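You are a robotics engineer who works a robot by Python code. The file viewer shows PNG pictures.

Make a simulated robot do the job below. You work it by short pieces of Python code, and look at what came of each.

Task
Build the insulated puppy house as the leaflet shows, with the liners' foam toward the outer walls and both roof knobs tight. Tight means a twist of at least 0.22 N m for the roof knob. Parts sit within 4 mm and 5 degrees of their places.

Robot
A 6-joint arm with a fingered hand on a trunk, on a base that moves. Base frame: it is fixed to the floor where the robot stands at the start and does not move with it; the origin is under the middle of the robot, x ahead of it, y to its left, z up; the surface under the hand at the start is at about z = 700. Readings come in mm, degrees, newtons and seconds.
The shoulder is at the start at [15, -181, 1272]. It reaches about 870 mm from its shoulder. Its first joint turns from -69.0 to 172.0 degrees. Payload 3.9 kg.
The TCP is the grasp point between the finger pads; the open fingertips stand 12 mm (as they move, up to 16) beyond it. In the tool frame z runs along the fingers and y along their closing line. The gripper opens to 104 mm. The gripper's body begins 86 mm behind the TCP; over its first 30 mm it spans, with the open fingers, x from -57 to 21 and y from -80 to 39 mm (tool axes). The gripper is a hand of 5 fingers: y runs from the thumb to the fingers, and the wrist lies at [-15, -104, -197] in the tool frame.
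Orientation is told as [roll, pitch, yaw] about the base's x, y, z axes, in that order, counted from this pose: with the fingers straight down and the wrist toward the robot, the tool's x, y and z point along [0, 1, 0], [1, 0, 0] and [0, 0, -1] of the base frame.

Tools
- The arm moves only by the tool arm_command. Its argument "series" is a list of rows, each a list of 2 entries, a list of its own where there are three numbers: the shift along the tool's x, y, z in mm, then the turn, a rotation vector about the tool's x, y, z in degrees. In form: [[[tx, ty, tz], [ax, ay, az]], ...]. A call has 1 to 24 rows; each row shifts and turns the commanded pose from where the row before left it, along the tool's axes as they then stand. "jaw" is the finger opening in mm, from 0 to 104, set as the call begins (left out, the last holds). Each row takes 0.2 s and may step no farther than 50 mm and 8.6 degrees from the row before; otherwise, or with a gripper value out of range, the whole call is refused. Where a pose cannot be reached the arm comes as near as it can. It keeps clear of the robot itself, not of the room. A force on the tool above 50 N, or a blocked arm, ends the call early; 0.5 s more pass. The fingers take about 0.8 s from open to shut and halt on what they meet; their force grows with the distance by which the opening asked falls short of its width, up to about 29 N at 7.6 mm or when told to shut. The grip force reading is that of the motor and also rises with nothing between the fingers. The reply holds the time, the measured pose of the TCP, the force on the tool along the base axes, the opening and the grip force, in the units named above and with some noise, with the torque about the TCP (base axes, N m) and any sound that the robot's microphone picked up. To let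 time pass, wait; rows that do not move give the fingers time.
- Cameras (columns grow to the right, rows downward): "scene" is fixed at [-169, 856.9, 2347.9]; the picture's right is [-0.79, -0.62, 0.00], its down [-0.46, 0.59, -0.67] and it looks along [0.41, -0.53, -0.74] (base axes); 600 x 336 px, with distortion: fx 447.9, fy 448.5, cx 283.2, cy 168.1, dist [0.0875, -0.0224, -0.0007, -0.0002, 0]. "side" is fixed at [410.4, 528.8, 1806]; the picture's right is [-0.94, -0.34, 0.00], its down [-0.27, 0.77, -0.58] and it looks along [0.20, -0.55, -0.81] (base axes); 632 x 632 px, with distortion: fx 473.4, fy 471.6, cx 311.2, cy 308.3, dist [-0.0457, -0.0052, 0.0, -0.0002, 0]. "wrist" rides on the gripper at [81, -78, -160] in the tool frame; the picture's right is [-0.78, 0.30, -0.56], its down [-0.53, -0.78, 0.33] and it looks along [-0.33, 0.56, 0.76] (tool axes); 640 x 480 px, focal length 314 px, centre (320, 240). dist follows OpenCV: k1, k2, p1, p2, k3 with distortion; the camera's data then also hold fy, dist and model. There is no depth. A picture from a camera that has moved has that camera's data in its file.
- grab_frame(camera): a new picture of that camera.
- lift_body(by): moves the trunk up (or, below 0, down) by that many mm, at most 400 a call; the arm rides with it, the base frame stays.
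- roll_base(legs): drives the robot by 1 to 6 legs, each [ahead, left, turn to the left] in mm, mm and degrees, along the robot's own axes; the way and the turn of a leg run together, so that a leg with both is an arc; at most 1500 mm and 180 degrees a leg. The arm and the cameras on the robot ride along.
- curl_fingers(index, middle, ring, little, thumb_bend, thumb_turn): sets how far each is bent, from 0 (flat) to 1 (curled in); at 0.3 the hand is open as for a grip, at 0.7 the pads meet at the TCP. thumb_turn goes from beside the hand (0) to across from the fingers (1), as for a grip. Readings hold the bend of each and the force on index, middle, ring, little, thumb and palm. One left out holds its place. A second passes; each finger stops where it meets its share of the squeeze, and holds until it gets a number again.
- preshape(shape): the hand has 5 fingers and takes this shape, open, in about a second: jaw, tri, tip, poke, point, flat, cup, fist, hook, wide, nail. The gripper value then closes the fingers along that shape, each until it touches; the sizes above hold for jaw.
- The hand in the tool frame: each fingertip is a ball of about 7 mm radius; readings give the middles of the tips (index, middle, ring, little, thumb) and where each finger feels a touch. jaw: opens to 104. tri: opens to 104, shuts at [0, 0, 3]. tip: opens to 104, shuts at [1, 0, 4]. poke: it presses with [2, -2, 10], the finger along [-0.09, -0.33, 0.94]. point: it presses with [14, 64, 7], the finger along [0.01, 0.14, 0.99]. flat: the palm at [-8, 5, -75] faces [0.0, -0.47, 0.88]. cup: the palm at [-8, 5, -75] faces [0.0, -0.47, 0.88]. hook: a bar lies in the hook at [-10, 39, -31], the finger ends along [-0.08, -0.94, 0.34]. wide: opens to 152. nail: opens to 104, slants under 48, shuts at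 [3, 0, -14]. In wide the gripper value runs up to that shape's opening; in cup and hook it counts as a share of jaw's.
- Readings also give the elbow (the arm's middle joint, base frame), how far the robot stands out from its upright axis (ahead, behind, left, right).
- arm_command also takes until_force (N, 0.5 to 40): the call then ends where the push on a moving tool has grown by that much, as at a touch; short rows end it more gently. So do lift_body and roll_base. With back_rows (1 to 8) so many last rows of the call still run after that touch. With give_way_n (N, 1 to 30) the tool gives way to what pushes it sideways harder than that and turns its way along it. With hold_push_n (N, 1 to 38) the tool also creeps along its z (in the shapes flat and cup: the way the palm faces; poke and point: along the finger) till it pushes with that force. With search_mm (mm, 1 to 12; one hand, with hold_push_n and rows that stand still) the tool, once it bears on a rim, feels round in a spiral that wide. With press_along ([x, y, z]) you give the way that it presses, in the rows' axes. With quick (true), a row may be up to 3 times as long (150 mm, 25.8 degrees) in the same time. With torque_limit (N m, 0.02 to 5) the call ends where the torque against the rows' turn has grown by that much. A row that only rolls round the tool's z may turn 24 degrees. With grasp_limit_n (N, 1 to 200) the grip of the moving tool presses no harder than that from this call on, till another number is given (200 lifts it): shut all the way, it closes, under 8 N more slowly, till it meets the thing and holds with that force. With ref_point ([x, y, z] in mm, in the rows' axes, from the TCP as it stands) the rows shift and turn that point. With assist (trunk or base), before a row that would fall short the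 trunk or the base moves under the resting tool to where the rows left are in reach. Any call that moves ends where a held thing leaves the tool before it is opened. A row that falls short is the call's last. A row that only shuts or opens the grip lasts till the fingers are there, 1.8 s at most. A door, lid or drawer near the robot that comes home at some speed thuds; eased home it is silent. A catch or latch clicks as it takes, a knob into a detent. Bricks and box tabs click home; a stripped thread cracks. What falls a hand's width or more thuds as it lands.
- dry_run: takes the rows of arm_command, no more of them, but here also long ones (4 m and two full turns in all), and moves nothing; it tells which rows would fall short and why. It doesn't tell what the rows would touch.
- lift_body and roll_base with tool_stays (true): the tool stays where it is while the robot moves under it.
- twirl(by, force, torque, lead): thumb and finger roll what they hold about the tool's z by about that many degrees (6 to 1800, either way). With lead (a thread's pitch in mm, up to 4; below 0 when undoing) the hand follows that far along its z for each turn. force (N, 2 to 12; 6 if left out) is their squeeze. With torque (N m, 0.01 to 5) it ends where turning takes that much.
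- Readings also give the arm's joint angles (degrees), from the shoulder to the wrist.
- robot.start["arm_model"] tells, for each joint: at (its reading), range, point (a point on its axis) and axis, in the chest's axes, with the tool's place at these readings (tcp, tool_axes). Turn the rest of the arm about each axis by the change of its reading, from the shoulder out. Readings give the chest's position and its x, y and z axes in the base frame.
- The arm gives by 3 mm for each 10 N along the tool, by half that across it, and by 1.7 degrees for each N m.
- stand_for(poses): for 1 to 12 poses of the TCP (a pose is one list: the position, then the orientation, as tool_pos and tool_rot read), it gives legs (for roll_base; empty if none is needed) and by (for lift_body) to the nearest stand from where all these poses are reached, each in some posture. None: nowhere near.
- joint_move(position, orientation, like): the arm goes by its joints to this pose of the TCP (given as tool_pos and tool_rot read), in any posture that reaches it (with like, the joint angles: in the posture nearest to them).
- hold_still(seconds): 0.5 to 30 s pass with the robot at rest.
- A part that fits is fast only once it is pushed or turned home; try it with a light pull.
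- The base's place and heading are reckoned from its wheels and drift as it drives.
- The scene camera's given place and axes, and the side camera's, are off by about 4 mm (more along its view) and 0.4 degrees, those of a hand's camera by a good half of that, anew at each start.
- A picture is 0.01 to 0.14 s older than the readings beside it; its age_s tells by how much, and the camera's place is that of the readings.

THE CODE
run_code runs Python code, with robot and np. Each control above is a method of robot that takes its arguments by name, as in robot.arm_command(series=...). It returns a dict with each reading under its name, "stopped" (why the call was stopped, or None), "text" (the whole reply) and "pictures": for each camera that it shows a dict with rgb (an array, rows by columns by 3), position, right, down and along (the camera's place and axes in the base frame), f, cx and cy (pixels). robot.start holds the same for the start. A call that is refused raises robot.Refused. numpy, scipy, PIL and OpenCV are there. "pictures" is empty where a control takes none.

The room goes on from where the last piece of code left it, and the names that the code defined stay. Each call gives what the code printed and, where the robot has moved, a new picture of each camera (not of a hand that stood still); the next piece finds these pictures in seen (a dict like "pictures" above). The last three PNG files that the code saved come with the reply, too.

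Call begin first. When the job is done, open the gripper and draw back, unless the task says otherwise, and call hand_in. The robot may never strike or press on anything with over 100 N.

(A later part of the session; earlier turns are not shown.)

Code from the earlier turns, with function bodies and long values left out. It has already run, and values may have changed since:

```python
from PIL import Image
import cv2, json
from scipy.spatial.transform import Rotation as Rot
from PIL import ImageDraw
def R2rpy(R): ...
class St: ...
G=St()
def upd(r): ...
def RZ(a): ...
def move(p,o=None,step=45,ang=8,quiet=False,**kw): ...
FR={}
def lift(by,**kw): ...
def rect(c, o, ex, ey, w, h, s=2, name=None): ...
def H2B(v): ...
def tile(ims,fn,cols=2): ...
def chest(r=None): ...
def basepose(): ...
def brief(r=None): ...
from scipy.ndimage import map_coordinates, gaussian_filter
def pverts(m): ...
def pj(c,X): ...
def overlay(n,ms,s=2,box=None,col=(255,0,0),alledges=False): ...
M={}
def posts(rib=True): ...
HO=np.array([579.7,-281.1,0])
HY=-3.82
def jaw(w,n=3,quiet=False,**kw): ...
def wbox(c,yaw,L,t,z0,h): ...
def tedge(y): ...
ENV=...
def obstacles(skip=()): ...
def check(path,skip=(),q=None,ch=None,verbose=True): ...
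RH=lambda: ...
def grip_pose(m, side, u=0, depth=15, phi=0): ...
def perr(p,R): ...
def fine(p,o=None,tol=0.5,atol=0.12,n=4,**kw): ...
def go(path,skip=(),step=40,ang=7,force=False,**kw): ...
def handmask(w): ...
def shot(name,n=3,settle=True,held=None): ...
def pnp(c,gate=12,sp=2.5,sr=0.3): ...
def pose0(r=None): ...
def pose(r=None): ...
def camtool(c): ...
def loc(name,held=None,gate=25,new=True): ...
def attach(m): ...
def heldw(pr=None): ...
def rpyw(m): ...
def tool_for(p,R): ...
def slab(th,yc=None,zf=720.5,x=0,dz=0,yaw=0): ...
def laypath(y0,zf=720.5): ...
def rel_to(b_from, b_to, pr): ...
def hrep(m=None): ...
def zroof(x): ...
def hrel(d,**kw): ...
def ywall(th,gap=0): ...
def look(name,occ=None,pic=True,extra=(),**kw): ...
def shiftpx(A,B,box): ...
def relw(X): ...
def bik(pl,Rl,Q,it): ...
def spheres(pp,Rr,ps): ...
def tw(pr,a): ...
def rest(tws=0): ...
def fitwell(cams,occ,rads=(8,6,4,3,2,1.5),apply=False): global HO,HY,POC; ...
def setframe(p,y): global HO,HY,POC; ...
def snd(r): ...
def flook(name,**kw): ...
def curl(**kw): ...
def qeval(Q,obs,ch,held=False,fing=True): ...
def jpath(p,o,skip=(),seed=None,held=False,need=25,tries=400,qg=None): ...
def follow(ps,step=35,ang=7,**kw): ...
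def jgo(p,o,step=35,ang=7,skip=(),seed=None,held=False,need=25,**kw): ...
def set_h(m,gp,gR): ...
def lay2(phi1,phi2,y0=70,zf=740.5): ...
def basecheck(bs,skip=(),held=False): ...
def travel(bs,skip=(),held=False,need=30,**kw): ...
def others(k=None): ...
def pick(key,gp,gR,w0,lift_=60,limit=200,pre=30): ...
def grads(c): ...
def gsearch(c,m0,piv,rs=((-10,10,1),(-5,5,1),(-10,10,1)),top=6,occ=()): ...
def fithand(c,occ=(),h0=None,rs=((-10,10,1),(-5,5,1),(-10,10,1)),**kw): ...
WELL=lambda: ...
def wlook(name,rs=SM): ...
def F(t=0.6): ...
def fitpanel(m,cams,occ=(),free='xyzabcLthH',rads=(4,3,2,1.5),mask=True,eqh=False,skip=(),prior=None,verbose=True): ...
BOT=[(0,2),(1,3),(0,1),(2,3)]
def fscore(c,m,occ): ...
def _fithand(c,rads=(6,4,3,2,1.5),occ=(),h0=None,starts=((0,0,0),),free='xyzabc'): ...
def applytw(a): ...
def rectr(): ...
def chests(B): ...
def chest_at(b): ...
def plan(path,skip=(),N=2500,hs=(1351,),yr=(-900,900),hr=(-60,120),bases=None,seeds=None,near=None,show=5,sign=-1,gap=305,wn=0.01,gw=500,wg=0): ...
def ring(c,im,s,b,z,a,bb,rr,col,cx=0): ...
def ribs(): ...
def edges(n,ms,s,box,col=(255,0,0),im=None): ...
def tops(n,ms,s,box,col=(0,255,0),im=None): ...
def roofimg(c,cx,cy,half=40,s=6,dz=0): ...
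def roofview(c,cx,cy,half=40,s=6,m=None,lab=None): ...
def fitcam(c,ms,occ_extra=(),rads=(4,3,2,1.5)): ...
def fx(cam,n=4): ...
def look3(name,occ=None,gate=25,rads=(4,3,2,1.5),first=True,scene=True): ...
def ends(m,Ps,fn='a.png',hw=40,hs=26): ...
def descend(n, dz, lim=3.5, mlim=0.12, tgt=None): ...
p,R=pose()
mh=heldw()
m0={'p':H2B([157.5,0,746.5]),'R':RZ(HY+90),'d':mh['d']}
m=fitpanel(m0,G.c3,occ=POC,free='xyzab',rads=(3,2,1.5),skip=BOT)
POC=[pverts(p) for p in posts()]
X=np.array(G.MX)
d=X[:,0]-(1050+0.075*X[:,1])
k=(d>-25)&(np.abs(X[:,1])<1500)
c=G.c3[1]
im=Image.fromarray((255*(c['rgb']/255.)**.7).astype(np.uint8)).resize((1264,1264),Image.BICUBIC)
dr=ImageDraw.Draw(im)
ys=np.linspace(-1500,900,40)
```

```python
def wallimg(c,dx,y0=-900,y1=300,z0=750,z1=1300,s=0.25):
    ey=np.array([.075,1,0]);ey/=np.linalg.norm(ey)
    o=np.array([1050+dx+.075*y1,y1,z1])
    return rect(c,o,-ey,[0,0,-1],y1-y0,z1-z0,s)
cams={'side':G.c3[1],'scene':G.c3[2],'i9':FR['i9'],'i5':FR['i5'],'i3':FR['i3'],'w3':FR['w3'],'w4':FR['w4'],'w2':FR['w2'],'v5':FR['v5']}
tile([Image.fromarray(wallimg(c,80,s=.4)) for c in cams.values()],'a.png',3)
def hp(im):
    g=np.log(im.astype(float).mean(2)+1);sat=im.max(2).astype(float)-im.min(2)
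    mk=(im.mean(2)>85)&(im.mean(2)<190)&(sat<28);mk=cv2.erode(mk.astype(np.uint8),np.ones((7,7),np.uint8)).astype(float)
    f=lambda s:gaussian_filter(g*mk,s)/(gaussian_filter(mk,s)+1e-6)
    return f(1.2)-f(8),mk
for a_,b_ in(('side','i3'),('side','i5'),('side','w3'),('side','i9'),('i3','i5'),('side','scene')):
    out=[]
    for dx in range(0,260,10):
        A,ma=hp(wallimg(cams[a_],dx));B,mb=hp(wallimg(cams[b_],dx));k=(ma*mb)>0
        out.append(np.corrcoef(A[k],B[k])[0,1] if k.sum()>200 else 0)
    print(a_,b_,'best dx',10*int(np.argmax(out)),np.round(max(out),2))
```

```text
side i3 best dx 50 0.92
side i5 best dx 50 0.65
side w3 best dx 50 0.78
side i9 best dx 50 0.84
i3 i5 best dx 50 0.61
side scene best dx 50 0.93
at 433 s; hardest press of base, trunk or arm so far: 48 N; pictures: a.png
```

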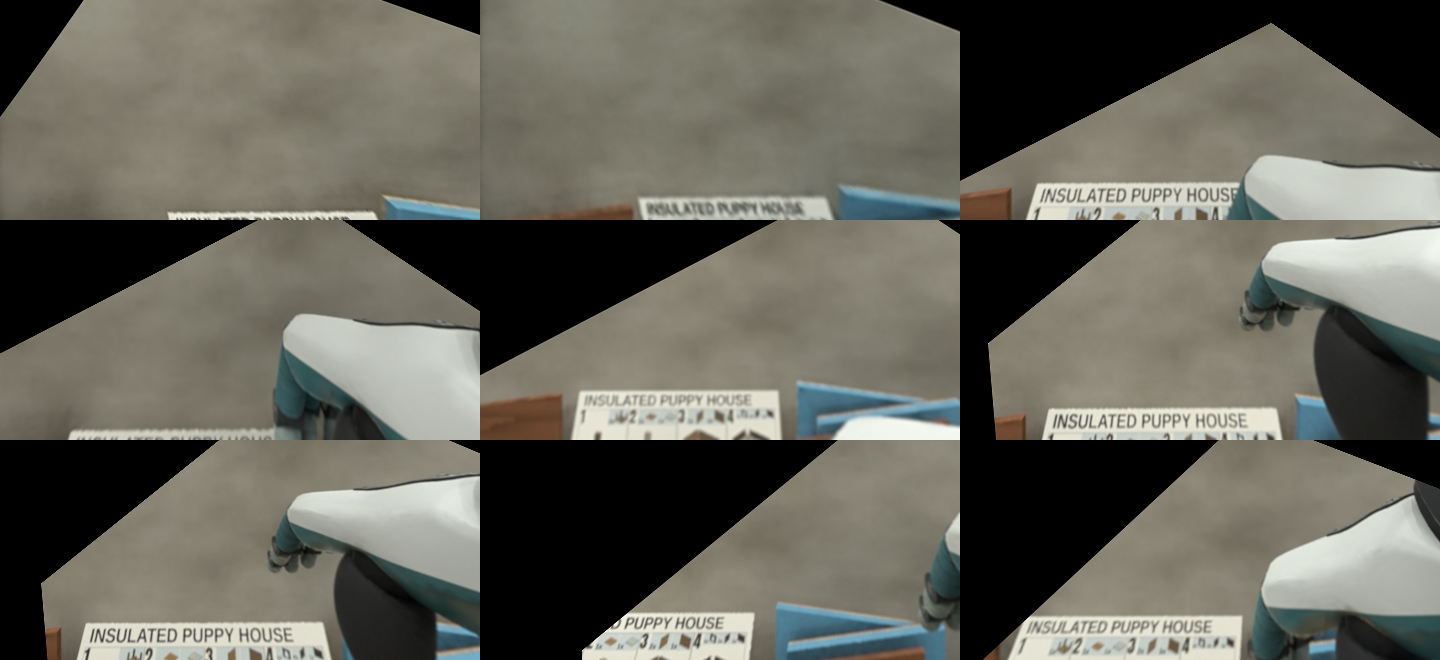

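```python
ENV['wall']['p']=ENV['wall']['p']+[45,0,0]
ENV['wp1']=wbox((1050+.075*480+30,480),-4.3,70,120,0,2500);ENV['wp2']=wbox((1050-.075*1060+30,-1060),-4.3,70,140,0,2500)
m=M['l3'];side=1 if m['R'][0,1]>0 else -1
for phi in(0,15):
    gp,gR=grip_pose(m,side,-3,18,phi);gR=RZ(4.5)@gR;print(phi,gp,R2rpy(gR))
    for g in(215,235):
        print('gap',g);plan([(gp+[0,0,40],gR),(gp,gR),(gp+[-5,0,300],gR)],skip=('l3',),N=12000,hs=(1100,1180,1250,1351),yr=(-800,-400),hr=(30,110),gap=g,gw=5,show=3)
print('insert')
set_h(m,gp,gR);print(Rot.from_matrix(m['R']).as_euler('xyz',degrees=True))
Rp=RZ(HY)  # ex toward back: high end (-ex) to the front
a=tool_for(H2B([0,-168.2,1040]),Rp);b_=tool_for(H2B([0,-168.2,746.5]),Rp);print(a[0],R2rpy(a[1]))
plan([a,b_],skip=('l3',),N=8000,hs=(1351,),yr=(-1300,-200),hr=(20,150),gap=260,show=4)
```

```text
0 [ 950.9 -594.   938.7] [ 0.   1.  -0.5]
gap 215
 base [  75. -552.   57. 1250.] gap 215 marg 25 det 0.49 clr 33 q0 [ 37.  56.   0.  55.  27. -71.  29.] q1 [ 95.  48.   0.  32.  -8. -88.   7.]
 base [  76. -547.   56. 1250.] gap 215 marg 25 det 0.49 clr 33 q0 [ 39.  55.   0.  54.  26. -71.  28.] q1 [ 96.  47.   0.  31.  -8. -88.   7.]
 base [  73. -584.   60. 1250.] gap 215 marg 25 det 0.49 clr 33 q0 [ 36.  58.   0.  55.  27. -71.  33.] q1 [ 95.  49.   0.  32.  -9. -88.   9.]
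gap 235
 base [  56. -544.   65. 1250.] gap 235 marg 17 det 0.12 clr 33 q0 [ 16.  72.   0.  54.  47. -62.  36.] q1 [107.  56.   0.  19. -16. -81.   3.]
 base [  60. -491.   61. 1250.] gap 235 marg 13 det 0.12 clr 33 q0 [ 18.  72.   0.  53.  48. -61.  31.] q1 [111.  56.   0.  15. -17. -79.  -0.]
 base [  57. -529.   62. 1250.] gap 235 marg 11 det 0.10 clr 33 q0 [ 28.  67.   0.  51.  39. -65.  30.] q1 [111.  54.   0.  13. -19. -78.   3.]
15 [ 950.9 -594.   938.7] [15.   1.  -0.5]
gap 215
 base [  70. -629.   58. 1250.] gap 215 marg 28 det 0.48 clr 29 q0 [ 42.  53.   0.  52.  33. -65.  34.] q1 [ 94.  46.   0.  33.   3. -86.  17.]
 base [  68. -653.   60. 1250.] gap 215 marg 28 det 0.47 clr 29 q0 [ 40.  55.   0.  53.  34. -65.  37.] q1 [ 94.  48.   0.  33.   3. -86.  19.]
 base [  69. -639.   60. 1250.] gap 215 marg 27 det 0.49 clr 29 q0 [ 37.  57.   0.  55.  36. -64.  37.] q1 [ 93.  49.   0.  35.   4. -87.  18.]
gap 235
 base [  53. -583.   63. 1250.] gap 235 marg 20 det 0.20 clr 29 q0 [ 24.  69.   0.  52.  53. -57.  35.] q1 [104.  56.   0.  22.  -1. -82.  10.]
 base [  54. -571.   62. 1250.] gap 235 marg 20 det 0.19 clr 29 q0 [ 24.  69.   0.  52.  54. -57.  34.] q1 [105.  56.   0.  22.  -1. -81.   9.]
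 base [  52. -590.   63. 1250.] gap 236 marg 19 det 0.18 clr 29 q0 [ 25.  68.   0.  52.  52. -57.  35.] q1 [105.  55.   0.  21.  -2. -81.  10.]
insert
[ -1.   0. -95.]
[ 563.5 -449.1 1278.7] [14.9  0.  90.4]
 base [   2. -893.   88. 1351.] gap 263 marg 16 det 0.36 clr 83 q0 [ 49.  64.   0.  82.  77. -99.   2.] q1 [ 13.  58.   0.  76.  79. -63. -14.]
 base [  13. -784.   76. 1351.] gap 260 marg 16 det 0.34 clr 83 q0 [ 44.  64.   0.  97.  86. -99.   7.] q1 [  8.  55.   0.  91.  78. -65. -12.]
 base [   -5. -1024.   101.  1351.] gap 261 marg 15 det 0.32 clr 83 q0 [  74.   58.    0.   48.   49. -100.  -17.] q1 [ 38.  55.   0.  39.  72. -66. -31.]
 base [  15. -701.   67. 1351.] gap 264 marg 15 det 0.34 clr 83 q0 [  43.   63.    0.  103.   91. -100.    6.] q1 [  7.  54.   0.  97.  78. -69. -15.]
at 433 s; hardest press of base, trunk or arm so far: 48 N; pictures: none, as the robot has not moved
```

```python
LEGS=np.array([[338,-898],[320,-1024],[400,470],[385,350]])
SK=200
def basecheck(bs,skip=(),held=False):
    obs=obstacles(skip);q=np.array([G.r['joint angles']],float);b0=basepose();c0=chest();worst=(999,None);wb=999
    pts=[b0]
    for b in bs:
        a=pts[-1];b=np.array(b[:3],float)
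        for e in (np.r_[b[:2],a[2]],b):
            a=pts[-1];n=max(1,int(np.linalg.norm(e[:2]-a[:2])/25),int(abs(e[2]-a[2])/2))
            pts+=[a+(e-a)*k/n for k in range(1,n+1)]
    for b in pts:
        Rr=RZ(b[2]-b0[2]);ch=(Rr@(c0[0]-[b0[0],b0[1],0])+[b[0],b[1],0],Rr@c0[1])
        cl=qeval(q,obs,ch,held)[0][0]
        wb=min(wb,tedge(b[1])-b[0]-SK-(40 if b[1]>330 else 0),np.linalg.norm(LEGS-b[:2],axis=1).min()-320)
        if cl<worst[0]: worst=(round(cl),b)
    print('basecheck',worst,'body %.0f'%wb);return worst[0] if wb>10 else -1
gp,gR=grip_pose(M['l3'],side,-3,18,15);gR=RZ(4.5)@gR
for g in (240,230):
  for hd in(52,58,64):
    b=np.array([tedge(-610)-g,-610,hd,1180]);print(b)
    check([(gp+[0,0,40],gR),(gp,gR)],skip=('l3',),q=[55,55,0,40,25,-65,30],ch=chest_at(b),verbose=False);
    check([(gp,gR)],skip=('l3',),q=G.qend,ch=chest_at(b))
    b[3]=1351;check([(gp+[-8,0,170],gR),(gp+[-8,0,300],gR)],skip=('l3',),q=G.qend,ch=chest_at(b))
```

```text
[  46.2 -610.    52.  1180. ]
    [ 950.9 -594.   938.7] q [ 69.  44.   0.  30.  21. -63.  19.] ok True marg 28 det 0.34 clr 29 ('l2', 18)
    [ 942.9 -594.  1108.7] q [ 70.  42.   0.  23.  17. -59.  18.] ok True marg 21 det 0.18 clr 45 ('wall', 17)
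    [ 942.9 -594.  1238.7] q [ 92.  41.   0.  13.   4. -66.  16.] ok False marg 11 det 0.00 clr 49 ('wall', 17)
[  46.2 -610.    58.  1180. ]
    [ 950.9 -594.   938.7] q [ 54.  55.   0.  43.  32. -66.  26.] ok True marg 41 det 0.43 clr 29 ('l2', 18)
    [ 942.9 -594.  1108.7] q [ 52.  53.   0.  41.  30. -65.  26.] ok True marg 39 det 0.43 clr 45 ('wall', 17)
    [ 942.9 -594.  1238.7] q [ 76.  51.   0.  35.  16. -77.  19.] ok True marg 33 det 0.40 clr 49 ('wall', 17)
[  46.2 -610.    64.  1180. ]
    [ 950.9 -594.   938.7] q [ 32.  69.   0.  53.  50. -62.  36.] ok True marg 51 det 0.28 clr 29 ('l2', 18)
    [ 942.9 -594.  1108.7] q [ 31.  66.   0.  52.  46. -63.  35.] ok True marg 50 det 0.30 clr 45 ('wall', 17)
    [ 942.9 -594.  1238.7] q [ 62.  63.   0.  46.  29. -80.  25.] ok True marg 35 det 0.31 clr 49 ('wall', 17)
[  56.2 -610.    52.  1180. ]
    [ 950.9 -594.   938.7] q [ 62.  46.   0.  41.  24. -67.  24.] ok True marg 39 det 0.54 clr 29 ('l2', 18)
    [ 942.9 -594.  1108.7] q [ 60.  44.   0.  38.  22. -65.  23.] ok True marg 36 det 0.50 clr 45 ('wall', 17)
    [ 942.9 -594.  1238.7] q [ 80.  43.   0.  32.  11. -75.  19.] ok True marg 30 det 0.45 clr 49 ('wall', 17)
[  56.2 -610.    58.  1180. ]
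    [ 950.9 -594.   938.7] q [ 47.  57.   0.  51.  36. -67.  31.] ok True marg 48 det 0.48 clr 29 ('l2', 18)
    [ 942.9 -594.  1108.7] q [ 45.  55.   0.  49.  33. -67.  30.] ok True marg 47 det 0.50 clr 45 ('wall', 17)
    [ 942.9 -594.  1238.7] q [ 69.  53.   0.  44.  21. -81.  23.] ok True marg 34 det 0.51 clr 49 ('wall', 17)
[  56.2 -610.    64.  1180. ]
    [ 950.9 -594.   938.7] q [ 20.  74.   0.  59.  57. -58.  43.] ok True marg 57 det 0.21 clr 29 ('l2', 18)
    [ 942.9 -594.  1108.7] q [ 21.  70.   0.  59.  52. -61.  42.] ok True marg 54 det 0.25 clr 45 ('wall', 17)
    [ 942.9 -594.  1238.7] q [ 52.  67.   0.  54.  36. -81.  30.] ok True marg 34 det 0.26 clr 49 ('wall', 17)
at 433 s; hardest press of base, trunk or arm so far: 48 N; pictures: none, as the robot has not moved
```

```python
bP=np.array([tedge(-610)-236,-610,58,1351])
p,R=pose();go([(p+[0,0,60],R)])
travel([(-420,-330,15.3)])
pr=rel_to(bP,basepose(),(gp+[-10,0,230],gR));print(pr[0],R2rpy(pr[1]))
jgo(*pr,seed=[55,53,0,45,28,-70,27])
travel([(-420,-610,58),(-60,-610,58)])
loc('j0',gate=50);print(basepose())
lift(-170,tool_stays=False) if False else None
cs=fx('side');cc=fx('scene')
def skirt(b,cs,cc):
    ims=[]
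    for c,s,box in((cs,3,(380,60,632,460)),(cc,4,(320,20,560,300))):
        im=Image.fromarray((255*(c['rgb']/255.)**0.65).astype(np.uint8)).resize((c['rgb'].shape[1]*s,c['rgb'].shape[0]*s),Image.BICUBIC)
        ring(c,im,s,b,100,290,290,290,(255,0,0))
        for r_,col in((180,(0,255,0)),(210,(255,255,0))): ring(c,im,s,b,690,r_,r_,r_,col)
        ims.append(im.crop([x*s for x in box]))
    tile(ims,'a.png')
skirt(basepose(),cs,cc)
```

```text
[ 676.1 -288.1 1170.3] q [ 51.   6.   0.  85.  10. -95.  19.] ok True marg 20 det 1.34 clr 64 ('post0', 2)
t 434.2 pos [ 676.6 -288.8 1171.2] H [  98.4   -0.3 1171.2] rot [15.3 -0.3  2.4] F [0.2, -0.6, -1.2] M [0.0, -0.01, -0.02] open 42.8 gf 0.0 ff [0.1, 0.1, 0.1, 0.1, 0.0, 0.0] J [ 51   7   0  84  10 -95  19] | stop: None
basecheck (75, array([ -11.2, -221.9,   15.3])) body 126
t 437.5 pos [ 276.7 -388.8 1170.2] H [-293.4 -128.5 1170.2] rot [15.4 -0.3  3.4] F [0.3, -0.1, 0.4] M [0.02, 0.03, 0.02] open 42.8 gf 0.2 ff [0.0, 0.0, 0.0, 0.1, 0.1, 0.0] J [ 51   7   0  83  10 -95  19] | stop: None
base [-419.  -331.    16.7]
[ 261.  -906.6 1168.7] [ 15.    1.  -41.8]
jpath n 18 clr 98 det 0.51 marg 20 goal q [ 53.  55.   0.  49.  30. -74.  28.]
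t 442.1 pos [ 261.  -907.8 1167.8] H [-272.2 -647.3 1167.8] rot [ 14.9   1.1 -41.7] F [0.0, 0.4, -0.8] M [0.01, 0.0, -0.01] open 42.8 gf 0.0 ff [0.1, 0.0, 0.0, 0.0, 0.0, 0.1] J [ 56  54   0  46  28 -73  26] | stop: None
basecheck (156, array([ -60., -610.,   58.])) body 146
t 447.4 pos [ 472.3 -611.  1167.1] H [ -82.5 -336.2 1167.1] rot [14.8  1.  -1.2] F [-0.3, -0.5, 0.6] M [0.02, 0.02, 0.03] open 42.8 gf 0.0 ff [0.0, 0.0, 0.1, 0.0, 0.0, 0.0] J [ 56  54   0  46  28 -73  26] | stop: None
base [-411.6 -613.3   57.5]
t 450.6 pos [ 843.8 -589.8 1167.1] H [ 286.5 -288.7 1167.1] rot [14.9  1.1 -0.1] F [-0.1, 1.2, 0.7] M [-0.01, 0.01, 0.0] open 42.8 gf 0.2 ff [0.0, 0.0, 0.1, 0.0, 0.0, 0.0] J [ 56  54   0  46  28 -73  26] | stop: None
base [ -41.2 -610.5   58.7]
reloc n 117 inl 104 med 0.54 shift at cam [ -2.7 -15.4] yaw -0.90
D [-31.51, -60.65, -10.58] base [ -44.6 -613.1   57.8]
pnp n 120 med 0.46 dp [-0.8  0.6  2.5] dr [-0.15, 0.07, -0.16]
tool corr [-2.7  0.8  1.7] [-0.3, 0.09, -0.21]
[ -44.6 -613.1   57.8]
at 451 s; hardest press of base, trunk or arm so far: 48 N; pictures: scene, wrist, side, a.png
```

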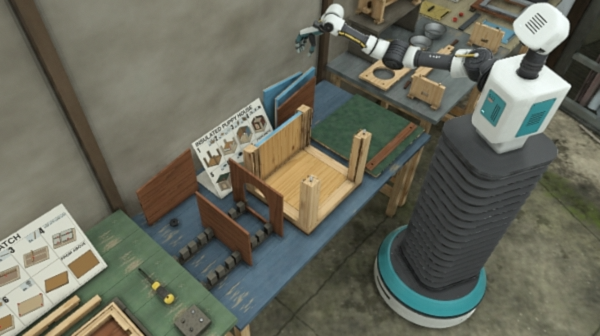

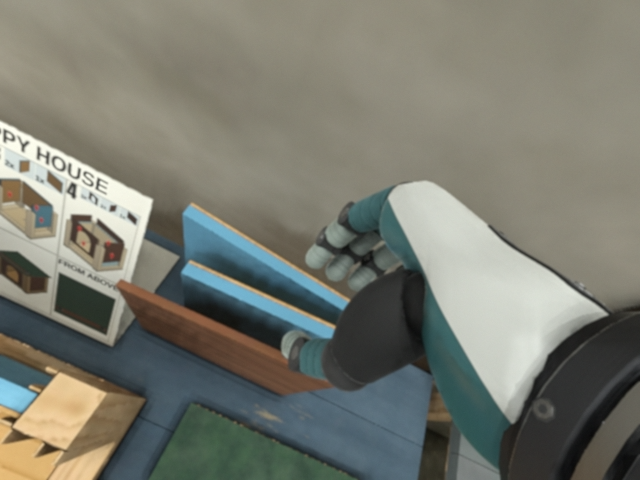

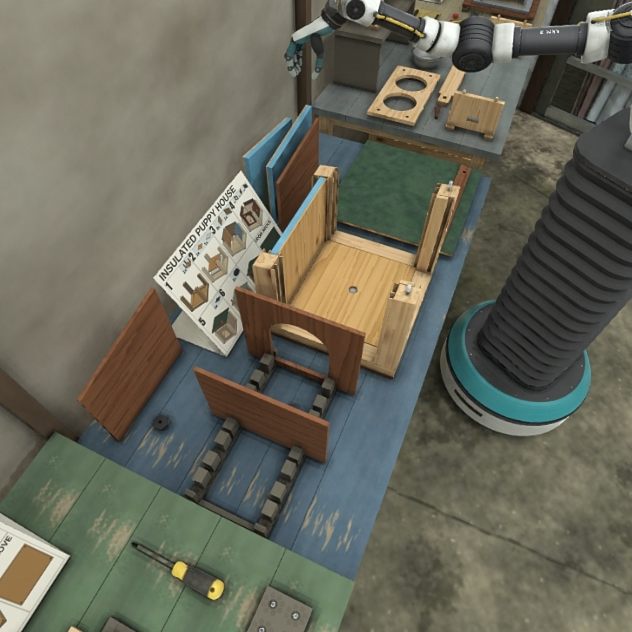

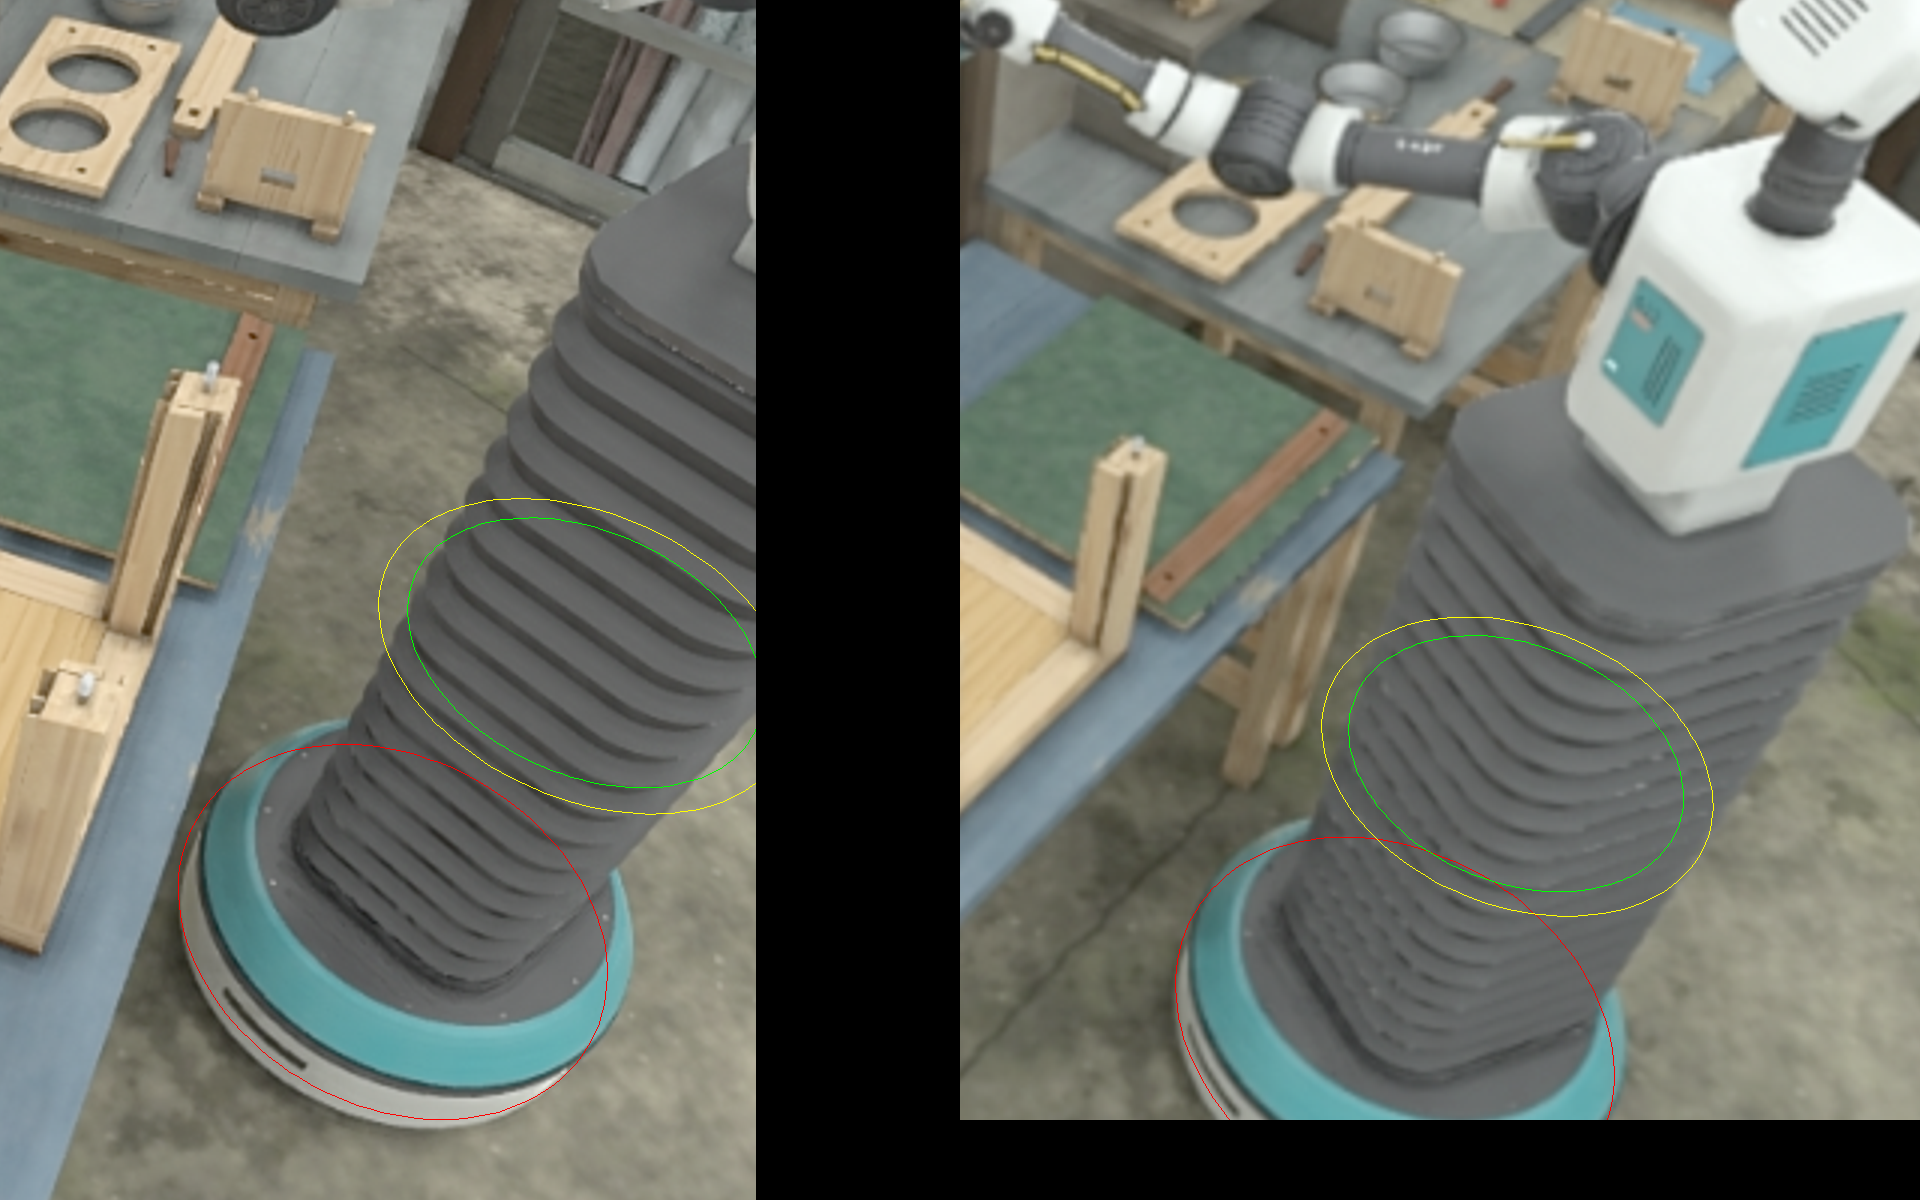

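```python
lift(-130,tool_stays=True)
cs=fx('side');cc=fx('scene');skirt(basepose(),cs,cc)
c=loc('j1')
for k in('l3','l2','bR'):
    mm=fitpanel(M[k],['j0','j1',cs,cc],occ=others(k),free='xyac',rads=(3,2,1.5));print(k,mm['p']-M[k]['p'])
overlay('j1',[M[k] for k in('l3','l2','bR')],1.6).save('b.png')
```

```text
t 453.6 pos [ 838.2 -605.4 1170.7] H [ 282.1 -304.5 1170.7] rot [14.7  1.2 -1.2] F [-0.1, 0.2, 0.3] M [0.02, 0.01, 0.01] open 42.8 gf 0.1 ff [0.1, 0.0, 0.0, 0.0, 0.0, 0.0] J [ 88  51   0  34  10 -83  17] | stop: None
chest [87.6, -565.2, 1223.8] [[0.3705, 0.9277, -0.0467], [-0.9286, 0.3711, 0.0046], [0.0216, 0.0417, 0.9989]] [-327.0, 130.0]
reloc n 115 inl 100 med 0.50 shift at cam [-0.5 -0.4] yaw -0.02
D [-31.85, -60.71, -10.6] base [ -45.2 -613.2   57.8]
pnp n 118 med 0.46 dp [0.1 1.7 2. ] dr [-0.23, 0.11, -0.12]
tool corr [-0.6  2.2  1.6] [-0.27, 0.09, -0.17]
fit n 549 med 0.15 p [ 949.6 -596.7  700. ] rpy [-0.43, 0.01, -94.65] d [281.8  20.9 275.1 237.6] sd {'x': 0.2, 'y': 0.6, 'a': 0.5, 'c': 0.2}
l3 [ 3.2 -0.1 -0. ]
fit n 476 med 0.23 p [ 895.4 -625.2  700. ] rpy [0.19, -0.0, -94.4] d [281.6  22.1 236.5 275.2] sd {'x': 0.2, 'y': 0.6, 'a': 0.4, 'c': 0.3}
l2 [ 1.4 -0.9 -0. ]
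fit n 752 med 0.17 p [ 845.3 -568.6  700. ] rpy [0.01, -0.0, -94.35] d [280.3  10.7 236.7 274.4] sd {'x': 0.2, 'y': 0.1, 'a': 0.1, 'c': 0.1}
bR [ 0.7 -1.6 -0. ]
at 454 s; hardest press of base, trunk or arm so far: 48 N; pictures: scene, wrist, side, a.png, b.png
```

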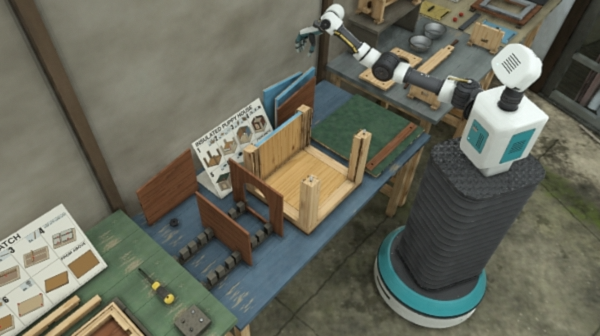

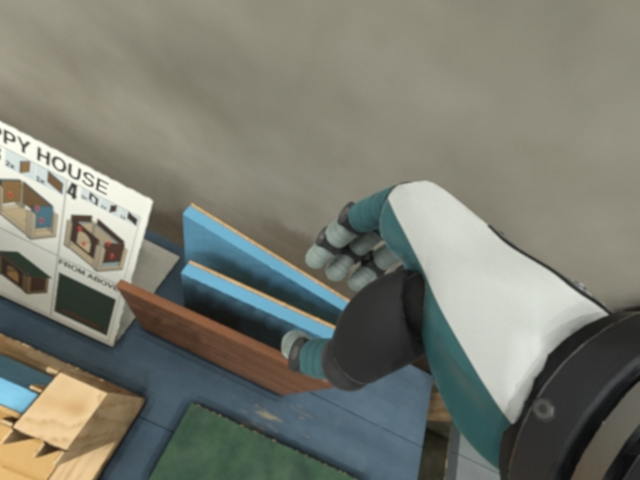

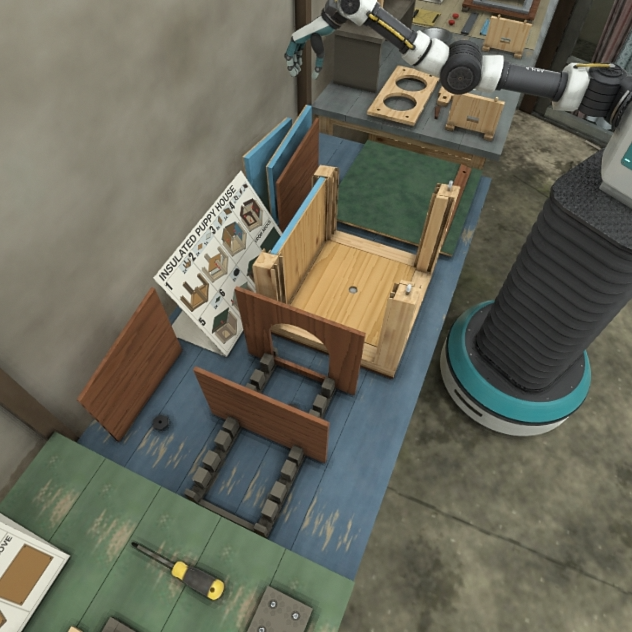

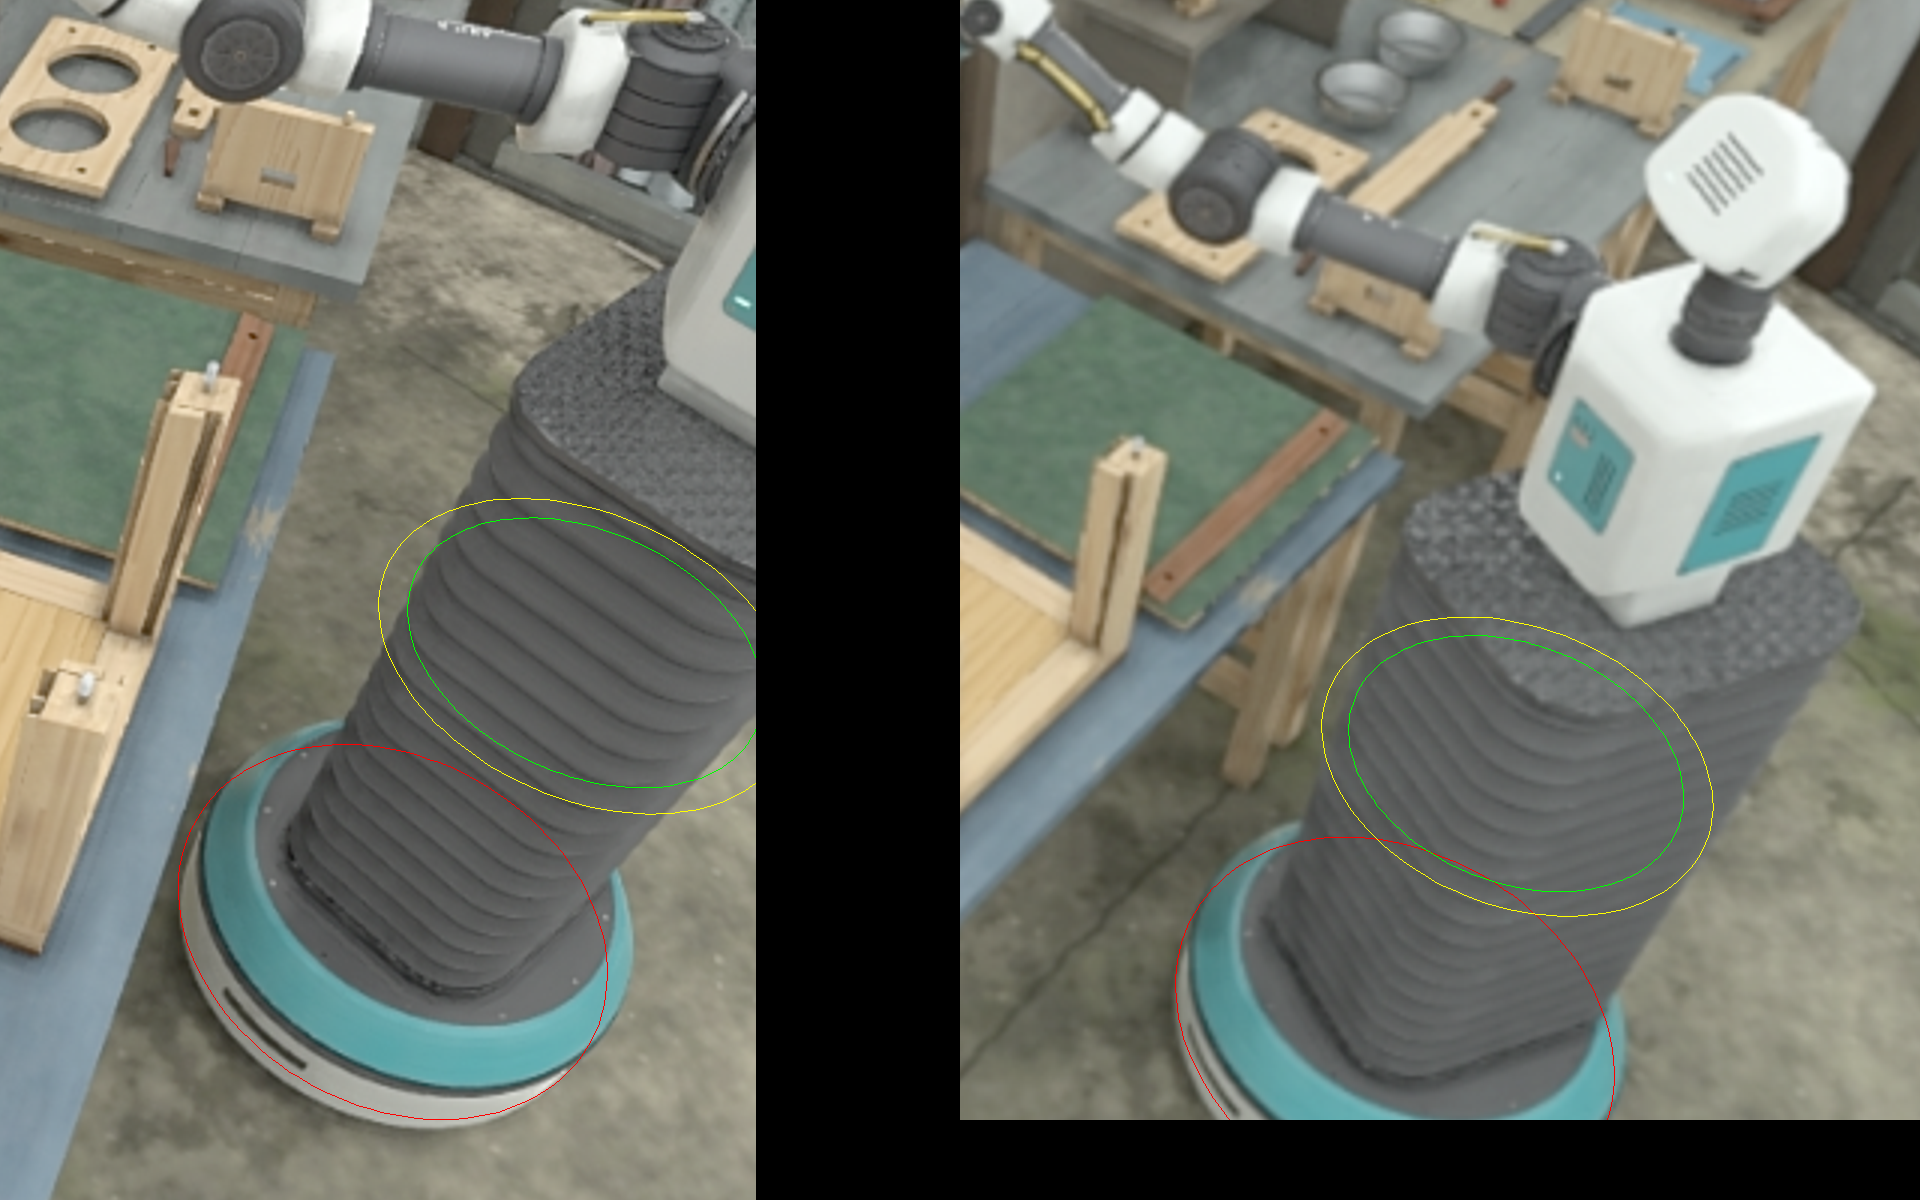

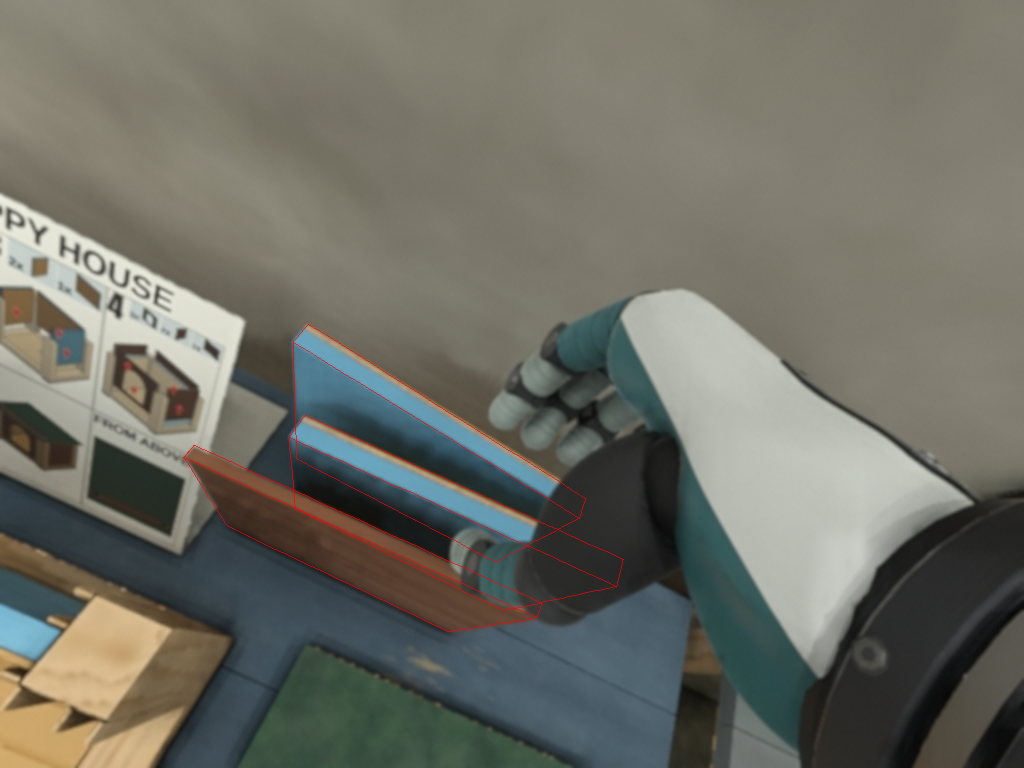

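```python
for k in('l3','l2','bR'):
    m=dict(M[k]);yaw=Rot.from_matrix(m['R']).as_euler('xyz',degrees=True)[2]
    m['p']=m['p']+m['R']@[0,0,0];m['R']=RZ(-94.4)
    M[k]=fitpanel(m,['j0','j1',cs,cc],occ=others(k),free='xyc',rads=(4,3,2,1.5))
t0=G.r['time_s'];travel([(0,-613,57.8)]);print('dt',G.r['time_s']-t0)
t0=G.r['time_s'];travel([(tedge(-613)-240,-613,57.8)]);print('dt',G.r['time_s']-t0)
c=loc('j2');print(basepose(),tedge(basepose()[1])-basepose()[0])
gp,gR=grip_pose(M['l3'],side,-3,18,15);gR=RZ(4.5)@gR
check([(gp+[0,0,70],gR),(gp,gR),(gp+[-5,0,60],gR),(gp+[-5,0,170],gR)],skip=('l3',))
cs=fx('side');cc=fx('scene');skirt(basepose(),cs,cc)
```

```text
fit n 554 med 0.15 p [ 951.5 -596.6  700. ] rpy [0.0, 0.0, -94.73] d [281.8  20.9 275.1 237.6] sd {'x': 0.1, 'y': 0.1, 'c': 0.2}
fit n 478 med 0.24 p [ 894.6 -625.1  700. ] rpy [0.0, 0.0, -94.47] d [281.6  22.1 236.5 275.2] sd {'x': 0.2, 'y': 0.1, 'c': 0.3}
fit n 752 med 0.17 p [ 845.3 -568.6  700. ] rpy [0.0, 0.0, -94.35] d [280.3  10.7 236.7 274.4] sd {'x': 0.2, 'y': 0.0, 'c': 0.1}
basecheck (100, array([   0. , -613. ,   57.8])) body 86
t 455.8 pos [ 886.4 -605.1 1168.2] H [ 330.1 -300.9 1168.2] rot [15.   1.1 -1. ] F [0.4, -0.5, -0.1] M [0.0, 0.02, 0.0] open 42.8 gf 0.1 ff [0.0, 0.2, 0.0, 0.1, 0.1, 0.0] J [ 87  51   0  35  10 -83  17] | stop: None
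base [   0.1 -614.    57.7]
dt 1.6000000000000227
basecheck (53, array([  45.9, -613. ,   57.7])) body 40
t 457.4 pos [ 931.4 -601.5 1167.9] H [ 374.8 -294.1 1167.9] rot [14.8  1.  -0.8] F [0.3, -0.6, 0.4] M [-0.01, -0.01, 0.04] open 42.8 gf 0.1 ff [0.0, 0.1, 0.0, 0.1, 0.0, 0.1] J [ 87  51   0  35  10 -83  17] | stop: None
base [  43.7 -612.    57.9]
dt 1.599999999999966
reloc n 60 inl 48 med 0.64 shift at cam [-3.7 -1.2] yaw -0.37
D [-32.3, -56.2, -10.97] base [  39.5 -608.    57.5]
pnp n 60 med 0.63 dp [-0.2 -0.4  1.1] dr [-0.02, 0.02, -0.04]
tool corr [0.1 0.4 1.5] [0.02, 0.06, -0.03]
[  39.5 -608.    57.5] 246.8067323294193
    [ 951.8 -593.6 1008.8] q [ 63.  52.   0.  36.  26. -66.  21.] ok True marg 34 det 0.37 clr 40 ('wall', 17)
    [ 951.8 -593.6  938.8] q [ 59.  50.   0.  29.  28. -56.  19.] ok True marg 27 det 0.23 clr 29 ('l2', 18)
    [ 946.8 -593.6  998.8] q [ 57.  53.   0.  41.  29. -66.  24.] ok True marg 35 det 0.37 clr 43 ('wall', 17)
    [ 946.8 -593.6 1108.8] q [ 79.  51.   0.  34.  16. -76.  18.] ok True marg 32 det 0.39 clr 45 ('wall', 17)
at 458 s; hardest press of base, trunk or arm so far: 48 N; pictures: scene, wrist, side, a.png
```

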